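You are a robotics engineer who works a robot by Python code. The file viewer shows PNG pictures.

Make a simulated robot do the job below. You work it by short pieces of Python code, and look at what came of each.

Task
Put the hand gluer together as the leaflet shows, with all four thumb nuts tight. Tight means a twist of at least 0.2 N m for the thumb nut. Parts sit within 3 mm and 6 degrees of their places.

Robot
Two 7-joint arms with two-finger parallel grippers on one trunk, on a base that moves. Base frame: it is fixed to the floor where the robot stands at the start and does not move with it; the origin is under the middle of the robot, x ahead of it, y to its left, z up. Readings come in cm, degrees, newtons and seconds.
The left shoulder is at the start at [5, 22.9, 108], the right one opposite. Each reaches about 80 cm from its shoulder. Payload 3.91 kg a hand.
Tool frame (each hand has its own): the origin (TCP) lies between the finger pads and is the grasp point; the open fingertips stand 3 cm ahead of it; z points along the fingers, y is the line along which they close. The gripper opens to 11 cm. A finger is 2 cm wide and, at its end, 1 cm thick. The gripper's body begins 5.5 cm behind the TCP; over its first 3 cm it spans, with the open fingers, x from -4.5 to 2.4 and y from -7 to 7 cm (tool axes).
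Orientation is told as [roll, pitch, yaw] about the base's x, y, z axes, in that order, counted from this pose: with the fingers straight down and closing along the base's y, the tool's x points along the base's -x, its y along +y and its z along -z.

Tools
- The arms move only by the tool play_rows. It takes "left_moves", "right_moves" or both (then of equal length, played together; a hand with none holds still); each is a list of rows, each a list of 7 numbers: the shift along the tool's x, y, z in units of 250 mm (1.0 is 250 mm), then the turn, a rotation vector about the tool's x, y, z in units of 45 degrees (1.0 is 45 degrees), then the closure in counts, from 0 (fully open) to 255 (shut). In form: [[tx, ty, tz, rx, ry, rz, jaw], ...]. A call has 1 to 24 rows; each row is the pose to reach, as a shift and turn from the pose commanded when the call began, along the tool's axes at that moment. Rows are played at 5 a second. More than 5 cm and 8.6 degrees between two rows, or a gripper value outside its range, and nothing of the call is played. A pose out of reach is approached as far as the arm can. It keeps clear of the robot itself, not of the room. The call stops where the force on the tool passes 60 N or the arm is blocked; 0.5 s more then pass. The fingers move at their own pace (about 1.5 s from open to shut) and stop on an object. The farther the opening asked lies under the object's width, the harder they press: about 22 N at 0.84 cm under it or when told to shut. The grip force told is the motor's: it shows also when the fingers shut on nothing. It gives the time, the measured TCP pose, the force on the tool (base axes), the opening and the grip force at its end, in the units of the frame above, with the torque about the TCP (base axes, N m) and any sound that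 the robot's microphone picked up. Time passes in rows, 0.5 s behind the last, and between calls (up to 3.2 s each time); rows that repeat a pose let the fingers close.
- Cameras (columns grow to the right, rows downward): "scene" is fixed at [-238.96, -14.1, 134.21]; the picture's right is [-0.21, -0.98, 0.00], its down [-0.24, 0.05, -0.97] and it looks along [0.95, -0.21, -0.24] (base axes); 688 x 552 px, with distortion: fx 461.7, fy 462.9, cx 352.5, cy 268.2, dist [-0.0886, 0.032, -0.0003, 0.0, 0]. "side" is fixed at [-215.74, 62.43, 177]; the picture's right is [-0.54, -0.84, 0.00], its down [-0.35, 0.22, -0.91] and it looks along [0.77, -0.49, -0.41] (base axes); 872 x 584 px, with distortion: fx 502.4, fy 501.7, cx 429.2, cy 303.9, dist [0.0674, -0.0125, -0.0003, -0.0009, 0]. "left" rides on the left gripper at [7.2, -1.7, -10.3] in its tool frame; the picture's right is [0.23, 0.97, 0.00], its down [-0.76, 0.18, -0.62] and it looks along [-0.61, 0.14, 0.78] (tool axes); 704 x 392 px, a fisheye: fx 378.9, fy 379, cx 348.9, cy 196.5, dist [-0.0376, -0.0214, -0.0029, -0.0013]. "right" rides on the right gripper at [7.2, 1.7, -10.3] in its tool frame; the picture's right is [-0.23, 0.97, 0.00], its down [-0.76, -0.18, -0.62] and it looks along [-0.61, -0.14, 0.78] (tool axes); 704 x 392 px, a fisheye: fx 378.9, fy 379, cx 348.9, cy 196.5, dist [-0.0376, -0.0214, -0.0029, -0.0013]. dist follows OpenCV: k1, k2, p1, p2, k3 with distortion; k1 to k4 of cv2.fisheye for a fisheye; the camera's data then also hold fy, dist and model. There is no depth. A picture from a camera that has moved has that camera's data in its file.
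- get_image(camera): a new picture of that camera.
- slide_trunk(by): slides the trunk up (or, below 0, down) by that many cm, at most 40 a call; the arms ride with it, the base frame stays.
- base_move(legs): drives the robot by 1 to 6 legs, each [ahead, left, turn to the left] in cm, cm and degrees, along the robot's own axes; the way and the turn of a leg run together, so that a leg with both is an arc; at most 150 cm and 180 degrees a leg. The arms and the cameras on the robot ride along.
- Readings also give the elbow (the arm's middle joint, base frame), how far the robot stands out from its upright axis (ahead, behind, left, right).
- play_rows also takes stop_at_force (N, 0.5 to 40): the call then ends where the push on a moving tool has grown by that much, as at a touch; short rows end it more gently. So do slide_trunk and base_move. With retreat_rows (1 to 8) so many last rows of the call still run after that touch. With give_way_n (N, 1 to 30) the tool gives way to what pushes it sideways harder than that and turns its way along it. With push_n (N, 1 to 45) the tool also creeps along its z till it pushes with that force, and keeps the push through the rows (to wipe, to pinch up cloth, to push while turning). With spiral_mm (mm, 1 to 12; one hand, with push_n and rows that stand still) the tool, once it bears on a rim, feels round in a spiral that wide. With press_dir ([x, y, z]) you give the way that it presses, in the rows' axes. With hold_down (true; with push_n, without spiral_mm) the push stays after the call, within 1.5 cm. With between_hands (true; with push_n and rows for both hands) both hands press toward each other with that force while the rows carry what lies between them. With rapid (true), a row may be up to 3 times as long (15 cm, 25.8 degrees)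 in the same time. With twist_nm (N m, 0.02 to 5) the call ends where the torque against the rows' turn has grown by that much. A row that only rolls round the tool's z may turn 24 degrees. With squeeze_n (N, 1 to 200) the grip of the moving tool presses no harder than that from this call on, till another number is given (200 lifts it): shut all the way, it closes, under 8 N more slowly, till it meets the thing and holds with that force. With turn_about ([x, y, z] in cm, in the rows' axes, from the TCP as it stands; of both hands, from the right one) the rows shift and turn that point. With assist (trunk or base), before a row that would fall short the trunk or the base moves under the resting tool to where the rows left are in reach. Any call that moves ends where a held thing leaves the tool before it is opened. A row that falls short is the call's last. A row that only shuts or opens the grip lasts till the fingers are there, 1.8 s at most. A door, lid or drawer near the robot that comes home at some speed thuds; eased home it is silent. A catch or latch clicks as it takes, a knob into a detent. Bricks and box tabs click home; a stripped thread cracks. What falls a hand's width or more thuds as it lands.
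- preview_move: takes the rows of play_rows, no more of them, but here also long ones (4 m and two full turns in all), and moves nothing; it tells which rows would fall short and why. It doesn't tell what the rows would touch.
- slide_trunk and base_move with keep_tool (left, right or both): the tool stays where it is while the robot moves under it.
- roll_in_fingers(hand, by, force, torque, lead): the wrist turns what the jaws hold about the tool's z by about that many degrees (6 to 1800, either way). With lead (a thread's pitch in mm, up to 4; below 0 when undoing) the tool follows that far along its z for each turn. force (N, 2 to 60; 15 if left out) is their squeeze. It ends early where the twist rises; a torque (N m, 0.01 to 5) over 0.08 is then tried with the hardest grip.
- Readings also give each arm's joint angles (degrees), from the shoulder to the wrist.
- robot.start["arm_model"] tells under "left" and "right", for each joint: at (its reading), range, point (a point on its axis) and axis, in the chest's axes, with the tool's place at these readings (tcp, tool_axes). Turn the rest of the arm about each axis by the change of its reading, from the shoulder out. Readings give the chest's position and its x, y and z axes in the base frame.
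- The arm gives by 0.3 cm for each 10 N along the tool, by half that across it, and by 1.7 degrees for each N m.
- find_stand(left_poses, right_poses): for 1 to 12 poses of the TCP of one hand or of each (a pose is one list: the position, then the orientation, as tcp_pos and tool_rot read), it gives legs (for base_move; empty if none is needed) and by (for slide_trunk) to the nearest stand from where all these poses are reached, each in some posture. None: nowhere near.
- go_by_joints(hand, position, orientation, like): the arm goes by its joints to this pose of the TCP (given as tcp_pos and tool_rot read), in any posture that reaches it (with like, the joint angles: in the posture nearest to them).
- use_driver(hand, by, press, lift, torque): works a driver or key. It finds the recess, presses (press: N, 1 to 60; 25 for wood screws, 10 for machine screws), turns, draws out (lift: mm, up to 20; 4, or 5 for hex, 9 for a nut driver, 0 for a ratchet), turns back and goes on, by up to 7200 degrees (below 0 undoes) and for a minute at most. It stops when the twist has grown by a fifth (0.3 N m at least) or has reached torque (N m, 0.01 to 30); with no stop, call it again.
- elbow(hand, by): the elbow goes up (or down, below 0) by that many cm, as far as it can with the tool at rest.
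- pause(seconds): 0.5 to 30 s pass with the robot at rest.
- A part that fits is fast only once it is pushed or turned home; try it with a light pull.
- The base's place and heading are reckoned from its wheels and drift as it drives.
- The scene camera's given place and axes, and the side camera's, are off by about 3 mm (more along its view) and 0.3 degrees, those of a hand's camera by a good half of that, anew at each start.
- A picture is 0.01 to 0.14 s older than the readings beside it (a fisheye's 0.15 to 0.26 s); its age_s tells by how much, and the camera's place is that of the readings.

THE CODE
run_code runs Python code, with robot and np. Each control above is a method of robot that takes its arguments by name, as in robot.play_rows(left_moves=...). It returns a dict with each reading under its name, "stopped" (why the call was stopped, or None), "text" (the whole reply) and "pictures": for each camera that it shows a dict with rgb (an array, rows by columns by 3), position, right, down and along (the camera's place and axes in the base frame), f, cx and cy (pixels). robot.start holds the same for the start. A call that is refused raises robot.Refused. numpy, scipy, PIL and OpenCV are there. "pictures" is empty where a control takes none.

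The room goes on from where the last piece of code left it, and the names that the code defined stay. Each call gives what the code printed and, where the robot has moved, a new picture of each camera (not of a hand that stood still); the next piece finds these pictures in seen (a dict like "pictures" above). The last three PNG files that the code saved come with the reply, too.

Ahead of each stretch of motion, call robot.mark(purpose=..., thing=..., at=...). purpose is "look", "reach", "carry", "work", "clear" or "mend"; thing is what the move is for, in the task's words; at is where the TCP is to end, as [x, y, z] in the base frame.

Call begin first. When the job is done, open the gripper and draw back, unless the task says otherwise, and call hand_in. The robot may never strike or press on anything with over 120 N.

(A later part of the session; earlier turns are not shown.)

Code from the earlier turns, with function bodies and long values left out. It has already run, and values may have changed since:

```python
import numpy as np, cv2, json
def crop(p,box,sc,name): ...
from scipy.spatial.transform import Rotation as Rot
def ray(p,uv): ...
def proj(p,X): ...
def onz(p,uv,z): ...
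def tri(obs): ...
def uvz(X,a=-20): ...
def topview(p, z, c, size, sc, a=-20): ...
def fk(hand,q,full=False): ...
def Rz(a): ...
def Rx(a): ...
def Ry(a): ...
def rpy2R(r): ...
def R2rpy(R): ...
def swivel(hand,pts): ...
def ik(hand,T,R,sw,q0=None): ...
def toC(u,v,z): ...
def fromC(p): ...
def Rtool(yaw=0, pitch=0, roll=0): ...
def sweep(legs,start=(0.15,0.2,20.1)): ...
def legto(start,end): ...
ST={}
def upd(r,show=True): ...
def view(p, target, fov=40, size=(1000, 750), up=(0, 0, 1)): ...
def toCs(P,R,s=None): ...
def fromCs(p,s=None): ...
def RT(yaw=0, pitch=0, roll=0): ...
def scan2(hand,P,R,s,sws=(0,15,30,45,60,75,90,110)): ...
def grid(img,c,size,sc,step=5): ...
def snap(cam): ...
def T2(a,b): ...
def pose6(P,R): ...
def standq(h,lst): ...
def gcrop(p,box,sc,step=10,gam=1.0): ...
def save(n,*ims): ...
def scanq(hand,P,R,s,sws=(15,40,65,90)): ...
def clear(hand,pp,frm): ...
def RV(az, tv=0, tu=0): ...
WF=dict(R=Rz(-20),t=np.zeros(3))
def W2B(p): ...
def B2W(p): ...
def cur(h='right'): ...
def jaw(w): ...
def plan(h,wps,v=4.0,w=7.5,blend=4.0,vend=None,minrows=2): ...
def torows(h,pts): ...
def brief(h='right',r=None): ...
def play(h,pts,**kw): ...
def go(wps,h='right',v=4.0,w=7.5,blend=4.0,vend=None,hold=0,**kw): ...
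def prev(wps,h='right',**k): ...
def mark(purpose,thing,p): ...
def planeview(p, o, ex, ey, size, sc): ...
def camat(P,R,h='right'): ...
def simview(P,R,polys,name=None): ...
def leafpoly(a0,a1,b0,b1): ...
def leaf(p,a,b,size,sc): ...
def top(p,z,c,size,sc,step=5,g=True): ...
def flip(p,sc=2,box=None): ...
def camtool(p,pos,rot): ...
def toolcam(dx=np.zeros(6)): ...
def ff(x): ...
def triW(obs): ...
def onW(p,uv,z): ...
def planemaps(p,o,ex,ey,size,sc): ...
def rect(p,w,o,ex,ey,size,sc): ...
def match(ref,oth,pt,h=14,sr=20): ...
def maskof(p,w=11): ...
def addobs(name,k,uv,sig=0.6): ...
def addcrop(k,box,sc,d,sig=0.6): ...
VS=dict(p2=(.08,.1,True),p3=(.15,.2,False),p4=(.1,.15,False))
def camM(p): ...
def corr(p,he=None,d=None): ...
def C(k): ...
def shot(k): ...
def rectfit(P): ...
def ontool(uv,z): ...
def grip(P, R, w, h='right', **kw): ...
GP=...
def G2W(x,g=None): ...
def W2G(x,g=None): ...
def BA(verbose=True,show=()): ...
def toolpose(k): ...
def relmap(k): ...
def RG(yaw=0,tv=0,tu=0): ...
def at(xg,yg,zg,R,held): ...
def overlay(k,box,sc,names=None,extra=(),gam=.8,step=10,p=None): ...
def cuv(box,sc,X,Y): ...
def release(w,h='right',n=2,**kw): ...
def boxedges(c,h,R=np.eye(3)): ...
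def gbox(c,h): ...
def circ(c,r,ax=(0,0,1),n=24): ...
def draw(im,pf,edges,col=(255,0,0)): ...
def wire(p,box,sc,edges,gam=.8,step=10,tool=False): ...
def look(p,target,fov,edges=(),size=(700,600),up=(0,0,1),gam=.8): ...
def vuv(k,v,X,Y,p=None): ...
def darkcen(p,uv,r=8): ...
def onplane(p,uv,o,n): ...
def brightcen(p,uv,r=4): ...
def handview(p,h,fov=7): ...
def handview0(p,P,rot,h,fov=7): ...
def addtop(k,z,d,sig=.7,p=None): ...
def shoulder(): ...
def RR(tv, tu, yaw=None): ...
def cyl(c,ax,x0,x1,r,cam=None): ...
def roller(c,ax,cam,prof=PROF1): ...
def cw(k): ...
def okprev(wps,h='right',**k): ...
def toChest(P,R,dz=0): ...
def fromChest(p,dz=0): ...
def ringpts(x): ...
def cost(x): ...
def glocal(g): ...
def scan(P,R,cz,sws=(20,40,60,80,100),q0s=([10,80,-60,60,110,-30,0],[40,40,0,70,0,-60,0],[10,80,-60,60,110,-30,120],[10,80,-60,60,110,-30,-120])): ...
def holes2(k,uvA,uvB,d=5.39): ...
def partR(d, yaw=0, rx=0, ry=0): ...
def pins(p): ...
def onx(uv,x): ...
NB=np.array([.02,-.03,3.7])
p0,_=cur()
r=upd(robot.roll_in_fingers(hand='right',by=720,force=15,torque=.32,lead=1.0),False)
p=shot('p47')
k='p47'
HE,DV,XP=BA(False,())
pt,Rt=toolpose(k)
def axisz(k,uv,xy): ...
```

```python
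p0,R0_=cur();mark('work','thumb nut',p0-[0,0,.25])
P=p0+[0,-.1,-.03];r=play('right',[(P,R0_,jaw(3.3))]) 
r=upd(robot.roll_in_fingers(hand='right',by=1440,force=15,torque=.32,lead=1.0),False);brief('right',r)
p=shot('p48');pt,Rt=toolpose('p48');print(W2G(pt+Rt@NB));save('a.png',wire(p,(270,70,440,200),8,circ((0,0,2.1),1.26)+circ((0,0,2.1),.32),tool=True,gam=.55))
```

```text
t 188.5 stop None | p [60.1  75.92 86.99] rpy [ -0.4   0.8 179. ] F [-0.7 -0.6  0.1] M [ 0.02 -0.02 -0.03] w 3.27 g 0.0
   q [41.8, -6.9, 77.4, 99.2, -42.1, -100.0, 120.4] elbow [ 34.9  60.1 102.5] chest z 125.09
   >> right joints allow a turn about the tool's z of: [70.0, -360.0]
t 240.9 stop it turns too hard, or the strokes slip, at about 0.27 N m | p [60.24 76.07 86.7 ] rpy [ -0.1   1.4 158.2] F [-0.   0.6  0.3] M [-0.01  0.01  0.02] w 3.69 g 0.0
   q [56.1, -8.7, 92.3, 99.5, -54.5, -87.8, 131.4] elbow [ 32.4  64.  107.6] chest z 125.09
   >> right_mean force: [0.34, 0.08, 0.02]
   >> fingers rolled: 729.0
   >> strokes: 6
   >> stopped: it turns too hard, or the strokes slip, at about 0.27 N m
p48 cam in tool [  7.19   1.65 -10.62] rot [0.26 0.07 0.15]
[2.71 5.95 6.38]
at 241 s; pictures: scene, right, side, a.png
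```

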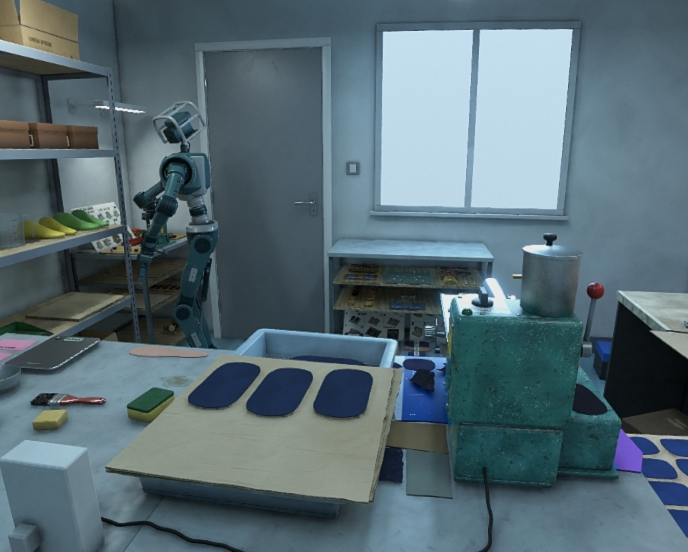

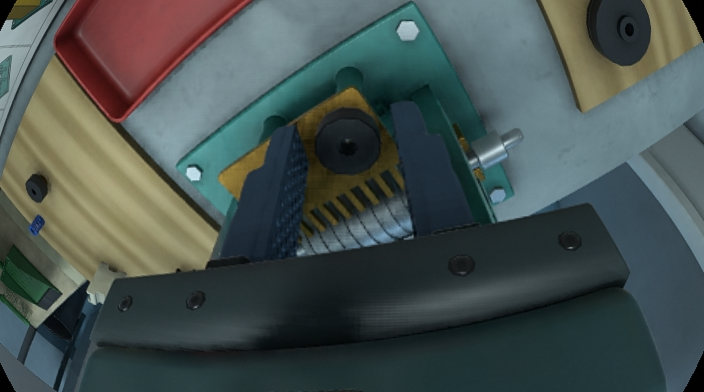

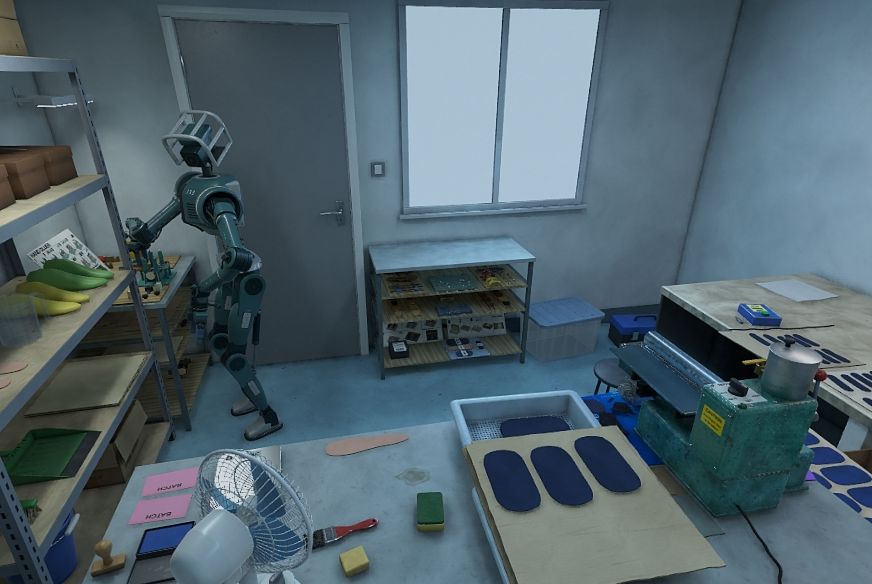

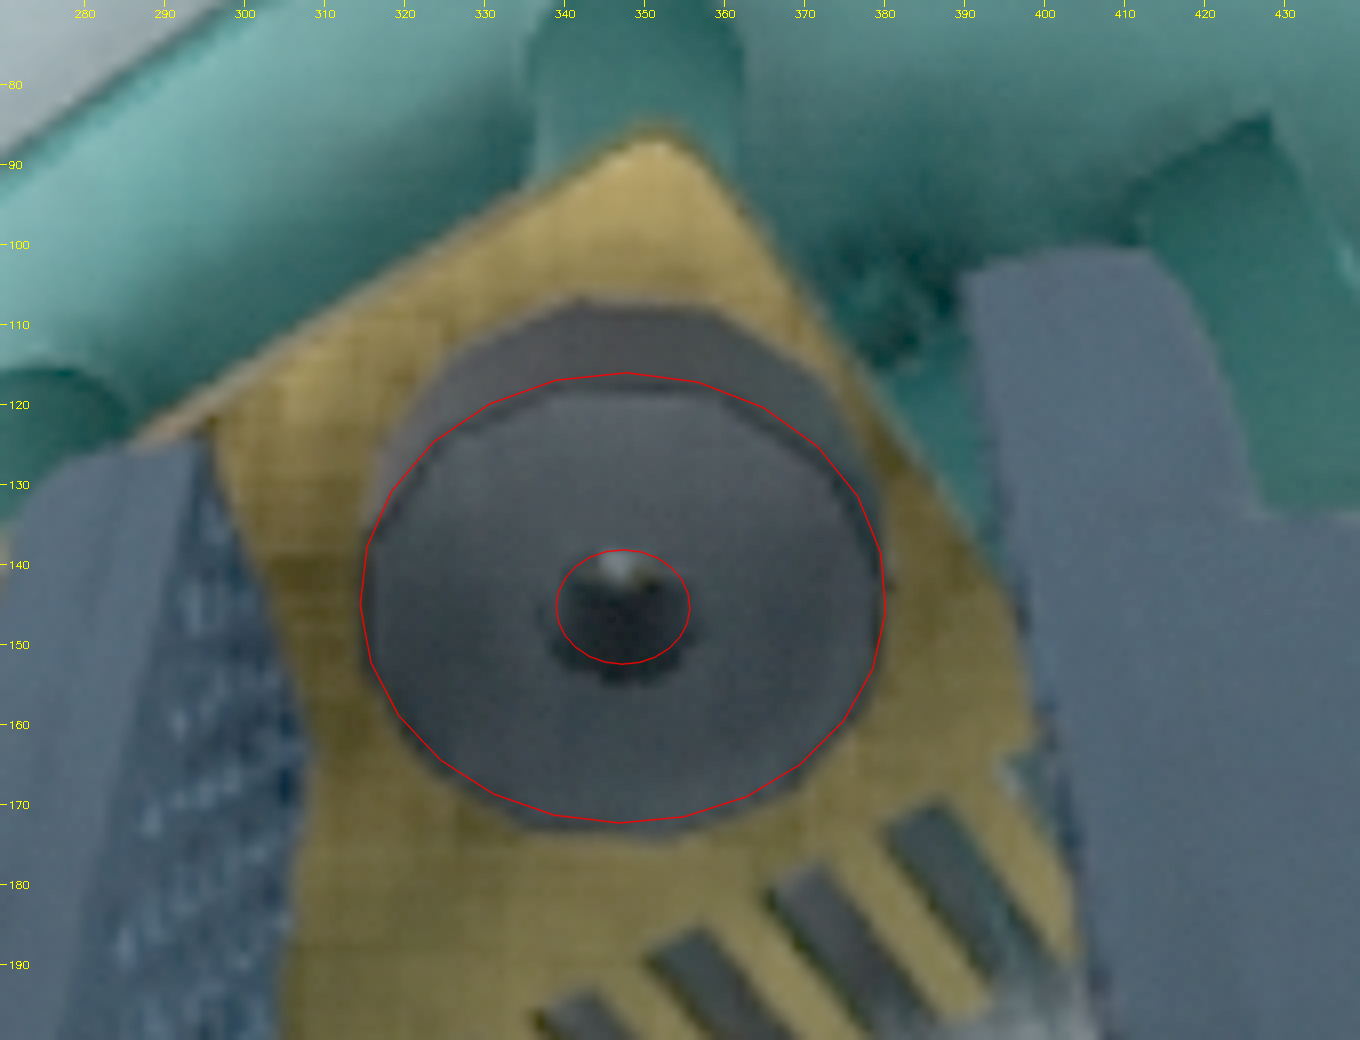

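```python
p0,R0_=cur();N1=XP['n1'][0];HN=N1+[0,0,4.3];print(N1)
wps=[(p0+[-.1,.3,3],None,None),((57,77,95),RG(-170),None),((44,73,95),RG(-90),None),((33,66,89),RG(-15),jaw(3.8)),(HN,RG(0),jaw(3.8))]
pts=plan('right',wps,w=8.2,blend=3,vend=2.5);print(len(pts))
print(okprev(wps,w=8.2,blend=3,vend=2.5))
print(robot.preview_move(right_moves=torows('right',pts[:18]))['text'])
```

```text
[31.72 64.6  78.5 ]
28
14 rows: right hand would fall short: row 9, 10, 11, 12, 13, 14 (row 9: joint 2, 3 at its end (1 is at the shoulder); short by 0.3 cm and 1.0 degrees; another posture of the arm reaches the last pose; with assist the robot looks for a place from which the rows are in reach)
False
right hand would fall short: row 18 (row 18: joint 2, 3 at its end (1 is at the shoulder); short by 0.3 cm and 1.0 degrees; another posture of the arm reaches the last pose; with assist the robot looks for a place from which the rows are in reach)
at 241 s; pictures: scene, side
```

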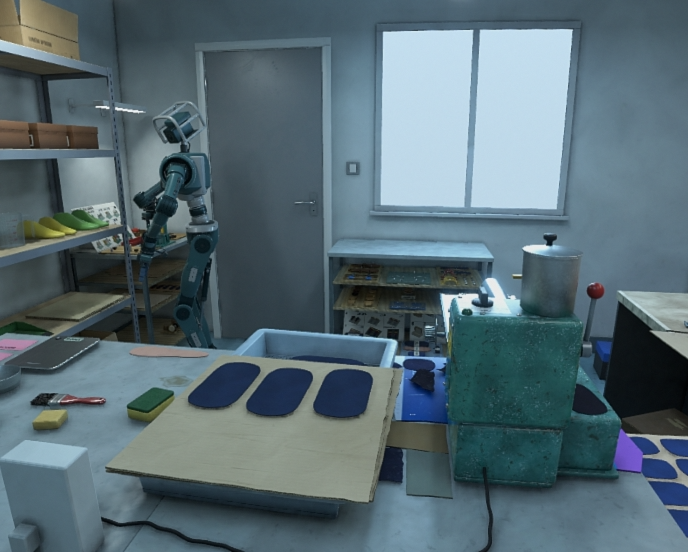

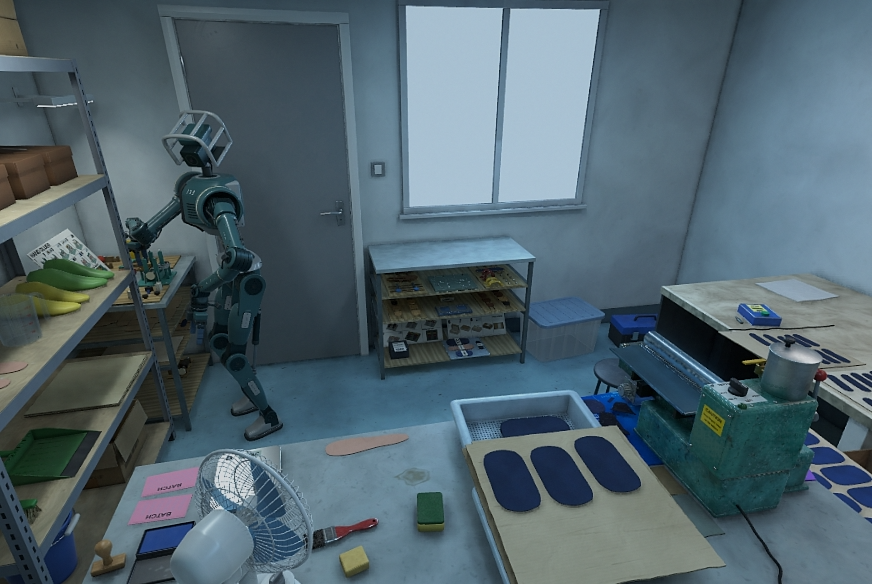

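```python
def ikW(P,R,sw,q0,dz=0):
    T,Rc=toChest(np.array(P,float),R,dz);q,e,s,pts=ik('right',T,Rc,sw,q0);return q,e,s
def fkW(q,dz=0):
    T,R,pts,_=fk('right',q,True);A=np.array(ST['chest axes']).T;c=np.array(ST['chest position'])+[0,0,dz]
    return B2W(c+A@T),WF['R'].T@A@R,np.array([B2W(c+A@x) for x in pts])
def jpath(q0,q1,n=10):
    for t in np.linspace(0,1,n+1):
        P,R,pts=fkW((1-t)*np.array(q0)+t*np.array(q1));print('%.1f'%t,'tcp',np.round(P,1),'tip',np.round(P+3*R[:,2],1),'z',np.round(R[:,2],2),'cam',np.round(P+R@[7.2,1.7,-10.3],0),'elb',np.round(pts[3]),'wr',np.round(pts[5]))
q0=np.array(ST['right_joint angles']);s0=swivel('right',fk('right',q0,True)[2]);print(s0)
qa,e,s=ikW((59,77,96),R0_,s0,q0);print(qa,e,s)
for sw in(30,45,60):
    qb,e,s=ikW(N1+[0,0,12],RG(0),sw,[10,45,-25,100,45,-88,46]);print(sw,qb,e,s)
qb,e,s=ikW(N1+[0,0,12],RG(0),55,[10,45,-25,100,45,-88,46])
jpath(qa,qb)
```

```text
-67.80896963025855
[ 63.24  -9.52  83.66 106.36 -63.78 -97.73 130.13] 4.971444270671619e-11 -67.80896962587593
30 [   7.03   30.3   -26.13  126.65   33.75 -115.     64.85] 0.011615688541307954 35.65282902841658
45 [  11.96   37.45  -33.33  126.66   40.52 -109.91   72.17] 9.43405802921291e-15 44.99999999999999
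60 [  23.66   47.47  -48.42  126.66   49.49 -100.27   82.11] 8.139884012335508e-14 59.999999999999986
0.0 tcp [59. 77. 96.] tip [59.  77.1 93. ] z [ 0.01  0.02 -1.  ] cam [ 63.  83. 106.] elb [ 31.  66. 111.] wr [ 59.  77. 115.]
0.1 tcp [ 63.4  81.1 102.5] tip [64.  81.8 99.6] z [ 0.18  0.25 -0.95] cam [ 65.  85. 115.] elb [ 34.  66. 110.] wr [ 60.  76. 121.]
0.2 tcp [ 65.   84.7 109.7] tip [ 65.9  86.  107.2] z [ 0.31  0.45 -0.84] cam [ 63.  86. 122.] elb [ 37.  66. 108.] wr [ 59.  76. 126.]
0.3 tcp [ 63.3  87.8 116.3] tip [ 64.4  89.7 114.2] z [ 0.36  0.63 -0.69] cam [ 58.  87. 128.] elb [ 40.  65. 106.] wr [ 56.  76. 129.]
0.4 tcp [ 58.5  90.3 120.9] tip [ 59.5  92.6 119.2] z [ 0.32  0.76 -0.56] cam [ 51.  87. 131.] elb [ 43.  65. 105.] wr [ 52.  76. 132.]
0.5 tcp [ 51.4  91.6 122.4] tip [ 52.   94.2 120.9] z [ 0.21  0.84 -0.5 ] cam [ 43.  86. 130.] elb [ 46.  64. 104.] wr [ 47.  76. 132.]
0.6 tcp [ 43.5  91.3 120.1] tip [ 43.6  93.8 118.5] z [ 0.06  0.85 -0.53] cam [ 36.  84. 126.] elb [ 49.  63. 103.] wr [ 42.  75. 130.]
0.7 tcp [ 36.3  88.6 114.4] tip [ 36.1  90.9 112.5] z [-0.08  0.77 -0.64] cam [ 30.  79. 120.] elb [ 52.  62. 103.] wr [ 38.  74. 127.]
0.8 tcp [ 31.4  83.2 106.4] tip [ 30.9  85.  104. ] z [-0.15  0.59 -0.79] cam [ 27.  73. 113.] elb [ 55.  60. 103.] wr [ 34.  72. 121.]
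0.9 tcp [29.8 75.  97.7] tip [29.4 76.  94.9] z [-0.12  0.32 -0.94] cam [ 27.  66. 106.] elb [ 57.  59. 103.] wr [ 32.  69. 116.]
1.0 tcp [31.7 64.6 90.5] tip [31.7 64.6 87.5] z [ 0.  0. -1.] cam [ 30.  57. 101.] elb [ 60.  57. 104.] wr [ 32.  65. 109.]
at 241 s; pictures: none, as the robot has not moved
```

```python
for tv in (15,25,35):
  for mid in ((44,73,95),(48,76,95)):
    wps=[(p0+[-.1,.3,3],None,None),((58,79,95),RG(-170,tv*.6),None),(mid,RG(-90,tv),None),((34,68,90),RG(-20,tv*.7),jaw(3.8)),(HN,RG(0),jaw(3.8))]
    print(tv,mid,end=' ');okprev(wps,w=8.2,blend=3,vend=2.5)
```

```text
15 (44, 73, 95) 15 rows: right hand would fall short: row 10, 11, 12, 13, 14, 15 (row 10: joint 2, 3 at its end (1 is at the shoulder); short by 2.7 cm and 15.0 degrees; another posture of the arm reaches the last pose; with assist the robot looks for a place from which the rows are in reach)
15 (48, 76, 95) 15 rows: right hand would fall short: row 11, 12, 13, 14, 15 (row 11: joint 2, 3 at its end (1 is at the shoulder); short by 2.9 cm and 12.0 degrees; another posture of the arm reaches the last pose; with assist the robot looks for a place from which the rows are in reach)
25 (44, 73, 95) 15 rows: right hand would fall short: row 13 (row 13: the arm would meet the robot's body; short by 2.4 cm and 260.0 degrees; another posture of the arm reaches the last pose; with assist the robot looks for a place from which the rows are in reach)
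25 (48, 76, 95) 15 rows: right hand would fall short: row 13 (row 13: the arm would meet the robot's body; short by 2.8 cm and 259.0 degrees; another posture of the arm reaches the last pose; with assist the robot looks for a place from which the rows are in reach)
35 (44, 73, 95) 15 rows: right hand would fall short: row 13 (row 13: the arm would meet the robot's body; short by 2.3 cm and 244.0 degrees; another posture of the arm reaches the last pose; with assist the robot looks for a place from which the rows are in reach)
35 (48, 76, 95) 15 rows: right hand would fall short: row 13 (row 13: the arm would meet the robot's body; short by 2.6 cm and 243.0 degrees; another posture of the arm reaches the last pose; with assist the robot looks for a place from which the rows are in reach)
at 241 s; pictures: scene, side
```

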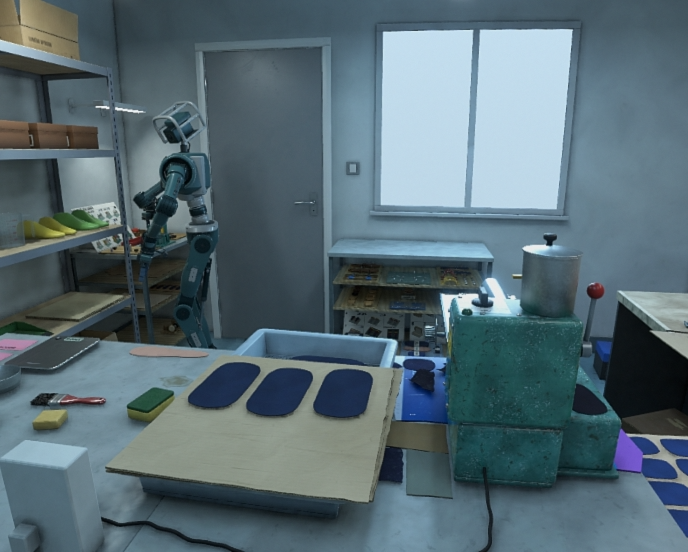

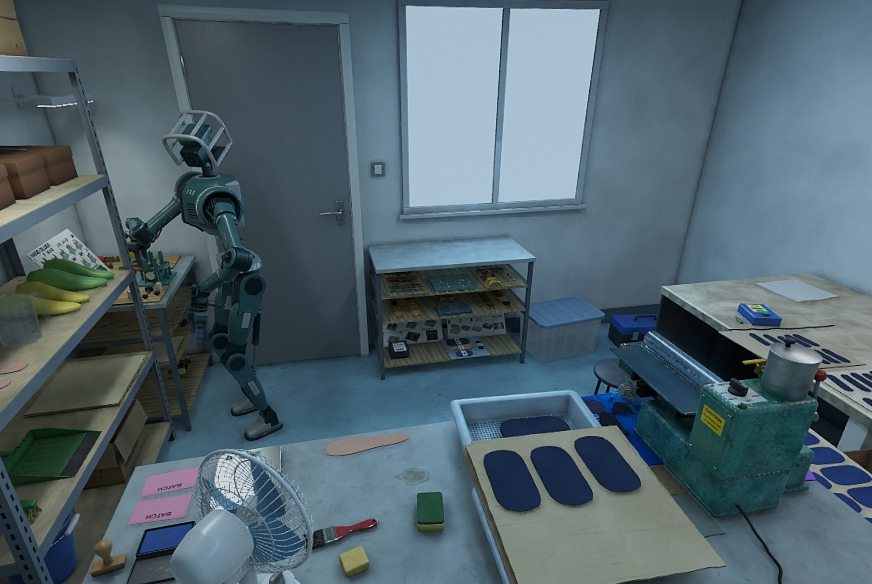

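```python
N4=XP['n4'][0];HN=N4+[0,0,4.3]
for tv in (0,10,20):
  for ye in (0,-40):
    wps=[(p0+[-.1,.3,3],None,None),((57,80.5,90),RG(-175,tv*.6),None),((45,83,89),RG(-100+ye/2,tv),None),((35,86,86),RG(-15+ye,tv*.5),jaw(3.8)),(HN,RG(ye),jaw(3.8))]
    print(tv,ye,end=' ');okprev(wps,w=8.2,blend=3,vend=2.5)
```

```text
0 0 14 rows: right hand would fall short: row 13 (row 13: the arm would meet the robot's body; short by 1.5 cm and 180.0 degrees; another posture of the arm reaches the last pose; with assist the robot looks for a place from which the rows are in reach)
0 -40 23 rows: every row is in reach
10 0 14 rows: right hand would fall short: row 13 (row 13: the arm would meet the robot's body; short by 1.6 cm and 183.0 degrees; another posture of the arm reaches the last pose; with assist the robot looks for a place from which the rows are in reach)
10 -40 23 rows: every row is in reach
20 0 14 rows: right hand would fall short: row 12 (row 12: the arm would meet the robot's body; short by 1.0 cm and 193.0 degrees; another posture of the arm reaches the last pose; with assist the robot looks for a place from which the rows are in reach)
20 -40 24 rows: every row is in reach
at 241 s; pictures: scene, side
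```

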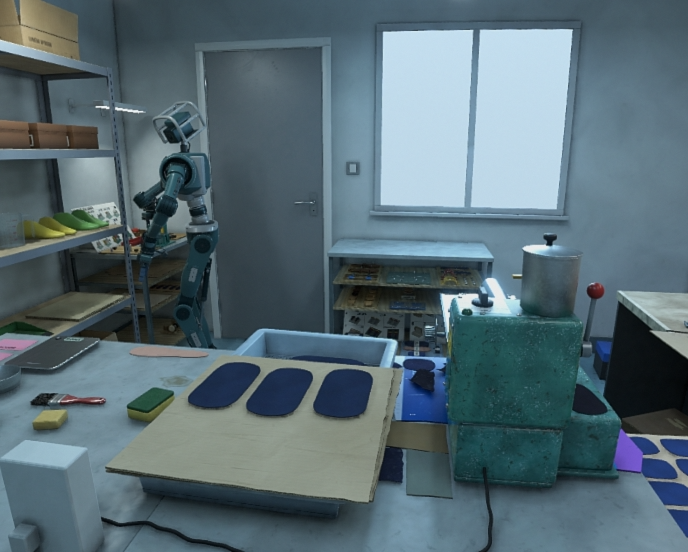

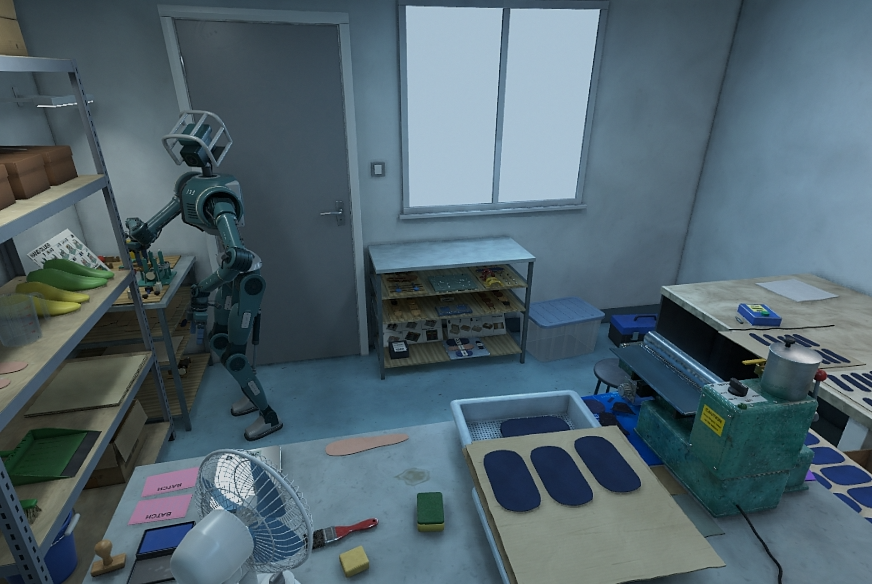

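```python
def torows(h,pts):
    p0,Rr=cur(h);out=[];last=np.zeros(3)
    for p,R,j in pts:
        rv=Rot.from_matrix(Rr.T@R).as_rotvec();a=np.linalg.norm(rv)
        if a>1e-6:
            alt=rv*(a-2*np.pi)/a
            if np.linalg.norm(alt-last)<np.linalg.norm(rv-last): rv=alt
        last=rv;out.append([*map(float,Rr.T@(p-p0)/25),*map(float,np.degrees(rv)/45),float(j)])
    return out
for N,nm in((N4,'n4'),(N1,'n1')):
    print(nm)
    for sw in(-60,-40,-20,0,20,40,60):
        q,e,s=ikW(N+[0,0,4.3],RG(-20),sw,[30,10,0,90,0,-88,46]);print('  ',sw,np.round(q),'%.2f'%e,round(s),np.round(fkW(q)[2][3]))
HN=N1+[0,0,4.3]
for tv in (20,25,30):
    wps=[(p0+[-.1,.3,3],None,None),((58,79,95),RG(-170,tv*.6),None),((45,74,95),RG(-90,tv),None),((34,68,90),RG(-20,tv*.7),jaw(3.8)),(HN,RG(0),jaw(3.8))]
    print(tv,end=' ');okprev(wps,w=8.2,blend=3,vend=2.5)
```

```text
n4
   -60 [ 47. -23.  61.  69. -51. -84.   5.] 0.00 -60 [ 26.  58. 106.]
   -40 [ 38. -16.  42.  69. -35. -92.  13.] 0.00 -40 [ 30.  57. 102.]
   -20 [ 32.  -7.  24.  69. -18. -97.  23.] 0.00 -20 [ 35.  57. 100.]
   0 [ 29.   4.   7.  69.  -0. -99.  35.] 0.00 0 [40. 58. 99.]
   20 [ 30.  15. -10.  69.  18. -97.  46.] 0.00 20 [ 45.  59. 100.]
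   40 [ 33.  26. -28.  69.  35. -92.  57.] 0.00 40 [ 50.  62. 102.]
   60 [ 41.  34. -48.  69.  51. -84.  65.] 0.00 60 [ 53.  64. 106.]
n1
   -60 [  -7.  -23.   10.  117.  -22. -104.   24.] 0.01 -29 [34. 35. 96.]
   -40 [  -7.  -23.   10.  117.  -22. -104.   24.] 0.00 -29 [34. 35. 96.]
   -20 [  -8.  -16.    5.  117.  -16. -106.   31.] 0.00 -20 [37. 36. 95.]
   0 [  -8.    1.   -6.  117.   -0. -109.   49.] 0.00 0 [45. 39. 94.]
   20 [  -4.   17.  -18.  117.   16. -106.   67.] 0.00 20 [52. 44. 95.]
   40 [   3.   32.  -32.  117.   29. -100.   83.] 0.00 40 [58. 50. 98.]
   60 [ 18.  45. -52. 117.  41. -90.  98.] 0.00 60 [ 61.  56. 103.]
20 15 rows: right hand would fall short: row 10, 11, 12, 13, 14, 15 (row 10: joint 2, 3 at its end (1 is at the shoulder); short by 2.3 cm and 11.0 degrees; another posture of the arm reaches the last pose; with assist the robot looks for a place from which the rows are in reach)
25 15 rows: every row is in reach
30 15 rows: every row is in reach
at 241 s; pictures: scene, side
```

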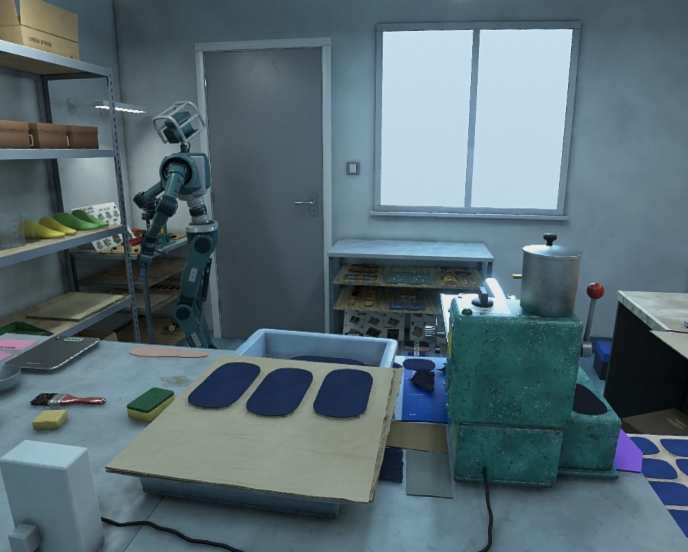

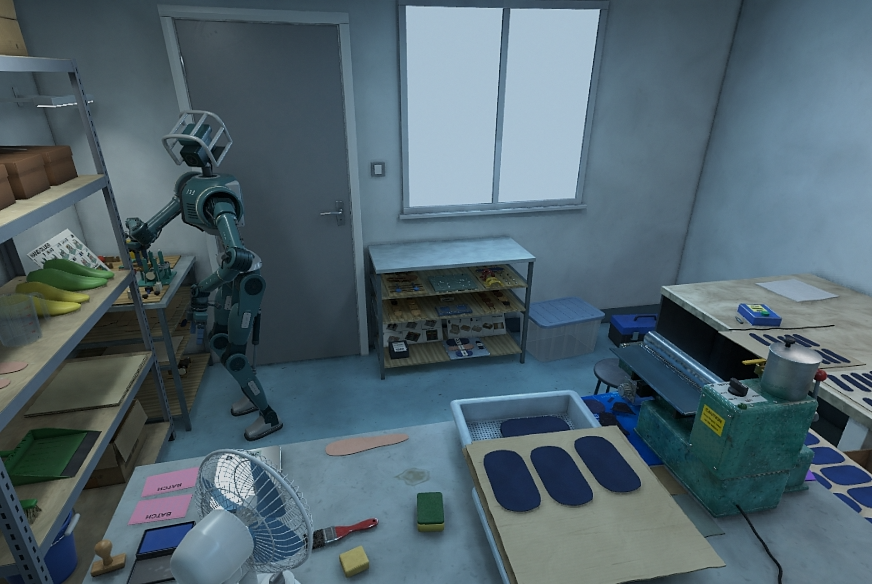

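```python
tv=30
wps=[(p0+[-.1,.3,3],None,None),((58,79,95.3),RG(-170,tv*.6),None),((45,74,95.3),RG(-90,tv),None),((34,68,90),RG(-20,tv*.7),jaw(3.8)),(HN,RG(0),jaw(3.8))]
if okprev(wps,w=8.2,blend=3,vend=2.5):
    mark('reach','thumb nut',HN);r=go(wps,w=8.2,blend=3,vend=2.5,hold=3)
    p=shot('p49');print(toolpose('p49'));save('a.png',top(p,78.42,N1[:2],(9,9),90,1))
```

```text
15 rows: every row is in reach
t 245.9 stop None | p [43.99 73.33 94.93] rpy [ 29.3  -2.7 -85.4] F [ 0.3 -0.2 -0.1] M [-0.02 -0.01 -0.01] w 3.27 g 0.0
   q [-8.6, 4.7, 17.2, 135.8, 3.5, -99.6, 93.2] elbow [48.1 39.9 94.5] chest z 125.07
   >> right joints allow a turn about the tool's z of: [20.0, -340.0]
t 249.1 stop None | p [31.66 64.75 82.77] rpy [ 0.   0.2 -1.4] F [0.1 0.  0.5] M [-0.01 -0.01  0.  ] w 3.66 g 0.0
   q [-3.7, 18.9, -19.1, 116.4, 17.4, -105.7, 49.0] elbow [53.  44.5 95.7] chest z 125.07
   >> right_mean force: [-0.3, -0.08, 0.26]
   >> right joints allow a turn about the tool's z of: [70.0, -260.0]
p49 cam in tool [  7.24   1.52 -10.32] rot [-0.06  0.08  0.05]
(array([31.77, 64.72, 82.64]), array([[-0.03, -1.  , -0.  ],
       [-1.  ,  0.03, -0.  ],
       [ 0.  ,  0.  , -1.  ]]))
at 249 s; pictures: scene, right, side, a.png
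```

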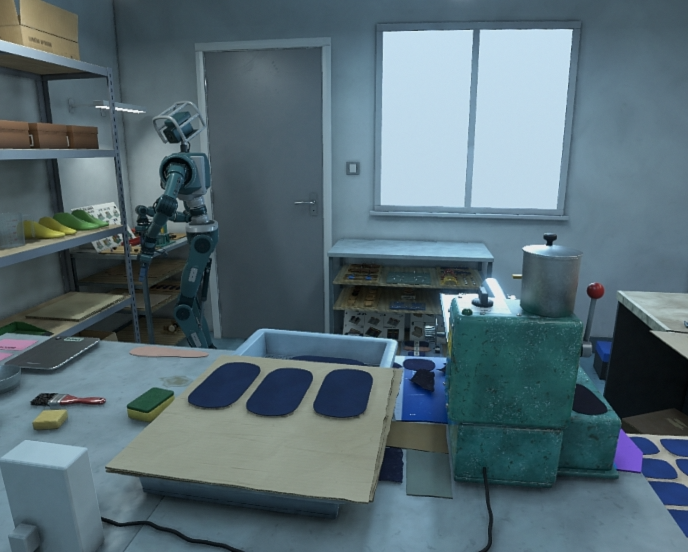

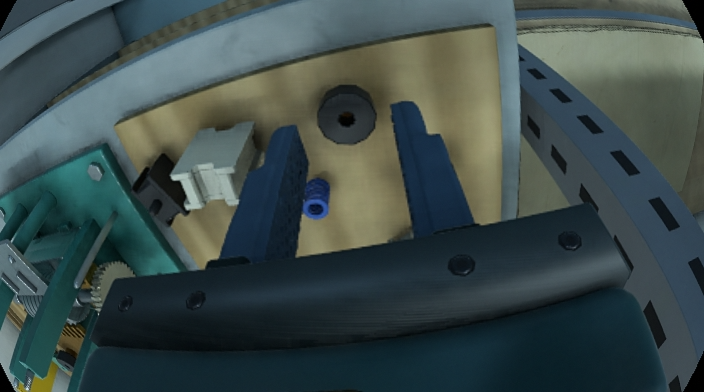

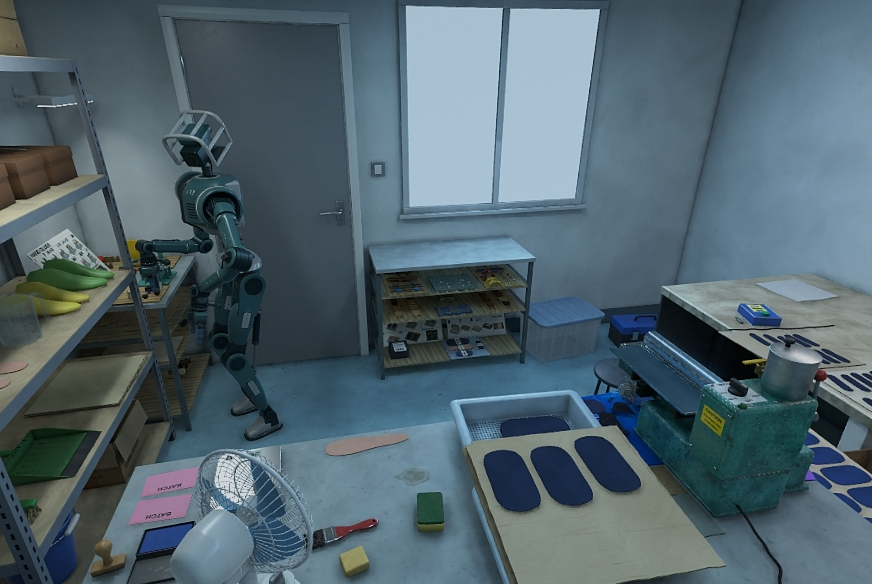

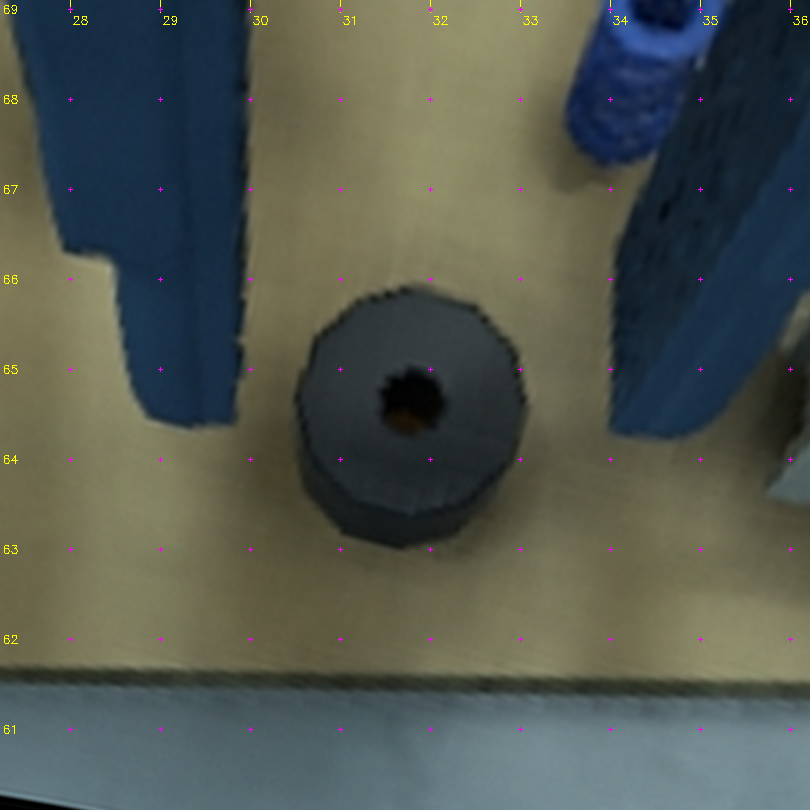

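```python
m=relmap('p49');GN,RN=m((31.80,64.65,80.5),RV(13.5))
wps=[(GN+[0,0,.8],RN,None),(GN,RN,None)]
mark('reach','thumb nut',GN);r=go(wps,v=.8,blend=.4,hold=2)
p=shot('p50');print(toolpose('p50'))
def nutwire(p,c=(0,0,2.1),box=(280,80,430,200)):
    c=np.array(c,float);return wire(p,box,8,circ(c,1.26)+circ(c,.32)+circ(c+[0,0,1.05],1.26),tool=True,gam=.55)
save('a.png',nutwire(p))
```

```text
t 250.6 stop None | p [31.6 64.6 80.6] rpy [-0.1 -0.2 13.6] F [ 0.1 -0.3 -0.6] M [-0.03  0.02  0.  ] w 3.66 g 0.1
   q [-3.1, 22.6, -23.5, 113.5, 19.6, -100.3, 37.9] elbow [54.6 45.5 96.1] chest z 125.07
   >> right_mean force: [-0.13, 0.28, -0.08]
   >> right joints allow a turn about the tool's z of: [90.0, -250.0]
p50 cam in tool [  7.26   1.55 -10.51] rot [ 0.   -0.03  0.1 ]
(array([31.7 , 64.58, 80.67]), array([[ 0.23, -0.97,  0.  ],
       [-0.97, -0.23,  0.  ],
       [-0.  , -0.  , -1.  ]]))
at 251 s; pictures: scene, right, side, a.png
```

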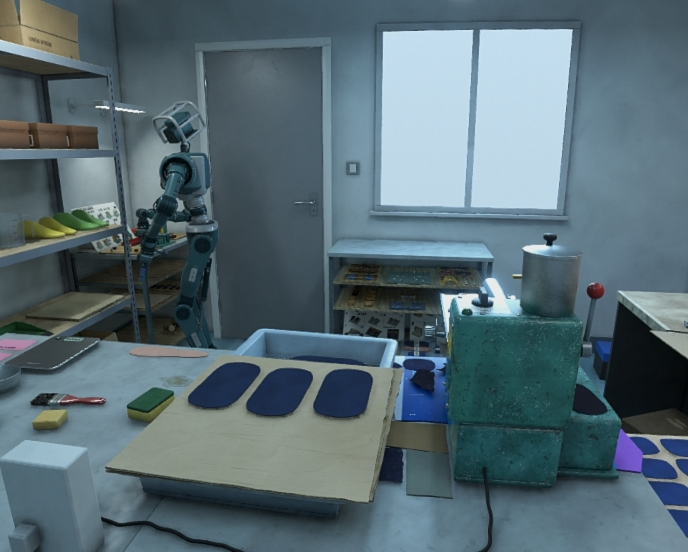

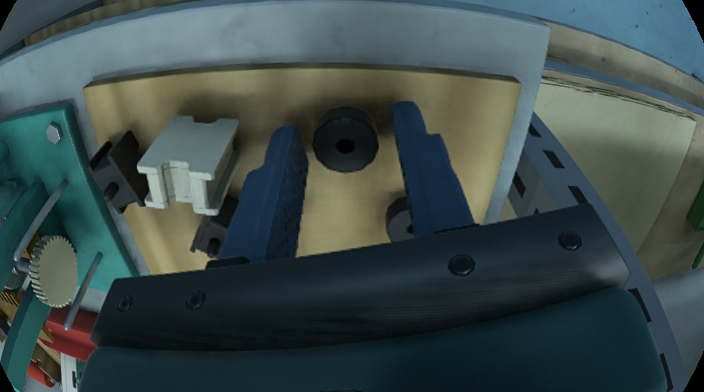

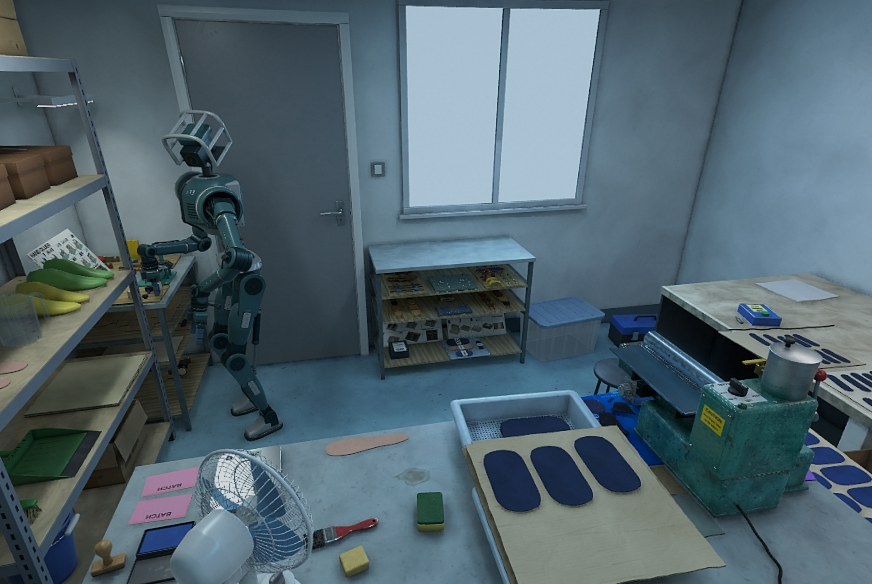

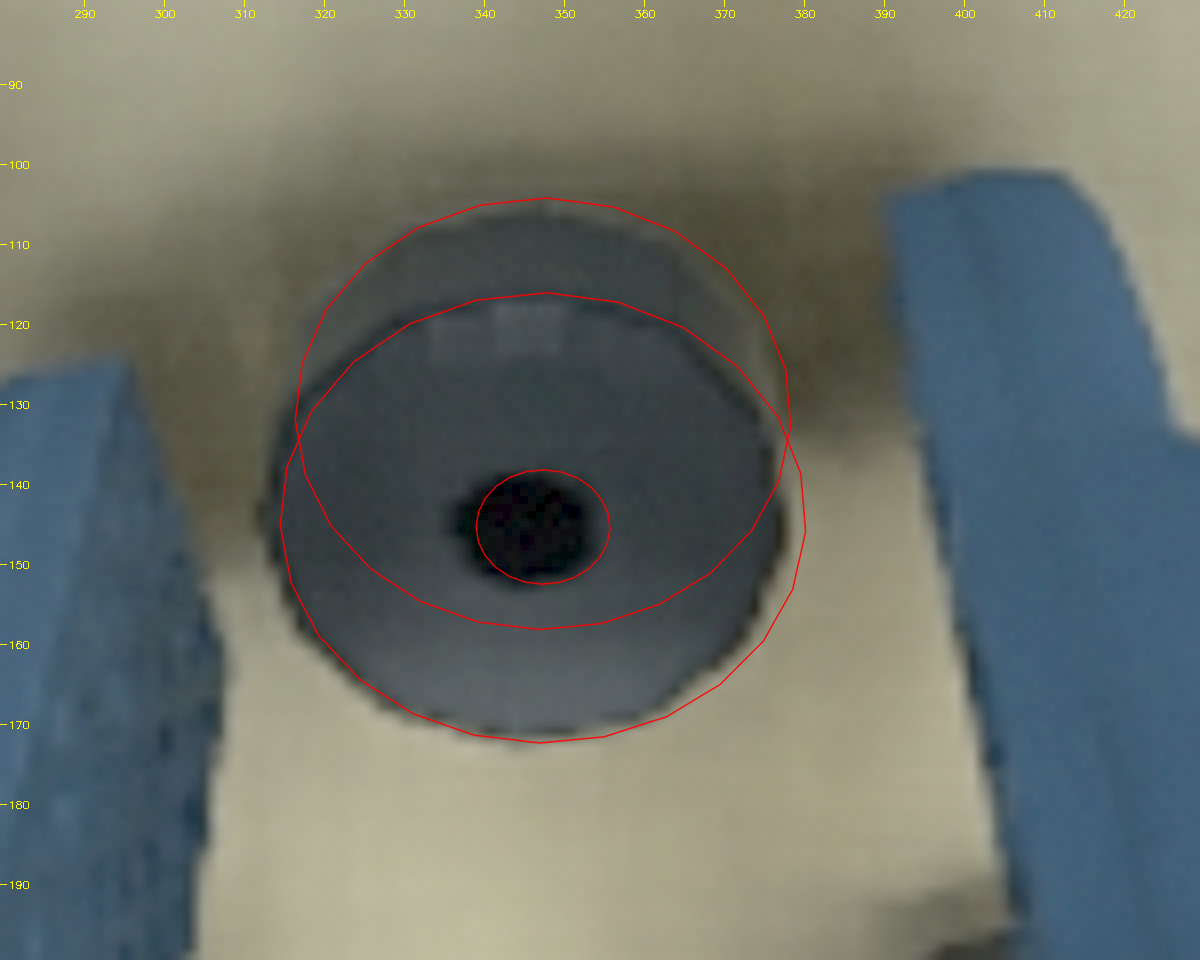

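```python
p0,R0_=cur();P=p0+R0_@[0,-.06,.03]
mark('reach','thumb nut',P);j=jaw(1.6);r=play('right',[(P,R0_,j)]*4)
if 2.1<ST['right_width']<2.7:
    p0,R0_=cur();H=G2W((2.69,-5.8,7.02+.6+3.75))
    wps=[(p0+[.3,-.3,6.5],None,None),((45,63,89.2),RG(50),None),((57.5,63.6,89.2),RG(90),None),(H,None,None)]
    if okprev(wps,blend=3):
        mark('carry','thumb nut',H);r=go(wps,blend=3,vend=1.2,hold=3)
        p=shot('p51');uv=darkcen(p,proj(toolcam(HE),[0,0,2.1]),10);print(uv,ontool(uv,2.1))
        save('a.png',overlay('p51',(100,0,560,260),3.3))
```

```text
t 252.0 stop None | p [31.63 64.66 80.64] rpy [-0.1 -0.2 13.6] F [ 0.7 -0.7 -0.8] M [-0.02  0.07  0.  ] w 2.44 g 18.1
   q [-3.2, 22.8, -23.4, 113.6, 19.6, -100.2, 37.9] elbow [54.6 45.5 96.1] chest z 125.07
   >> right_mean force: [0.12, 0.33, -0.16]
   >> right joints allow a turn about the tool's z of: [90.0, -250.0]
15 rows: every row is in reach
t 256.1 stop None | p [59.88 64.37 88.06] rpy [ 0.2 -0.1 88.7] F [ 0.8 -0.5  0.1] M [-0.    0.03  0.05] w 2.32 g 21.0
   q [-49.1, 48.6, 32.9, 121.2, 55.9, -84.9, -62.4] elbow [ 71.5  37.3 110.9] chest z 125.07
   >> right_mean force: [0.32, 0.0, 0.01]
   >> right joints allow a turn about the tool's z of: [270.0, -120.0]
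p51 cam in tool [  7.41   1.66 -10.42] rot [0.12 0.03 0.06]
[347.32 145.41] [-0.  -0.   2.1]
at 256 s; pictures: scene, right, side, a.png
```

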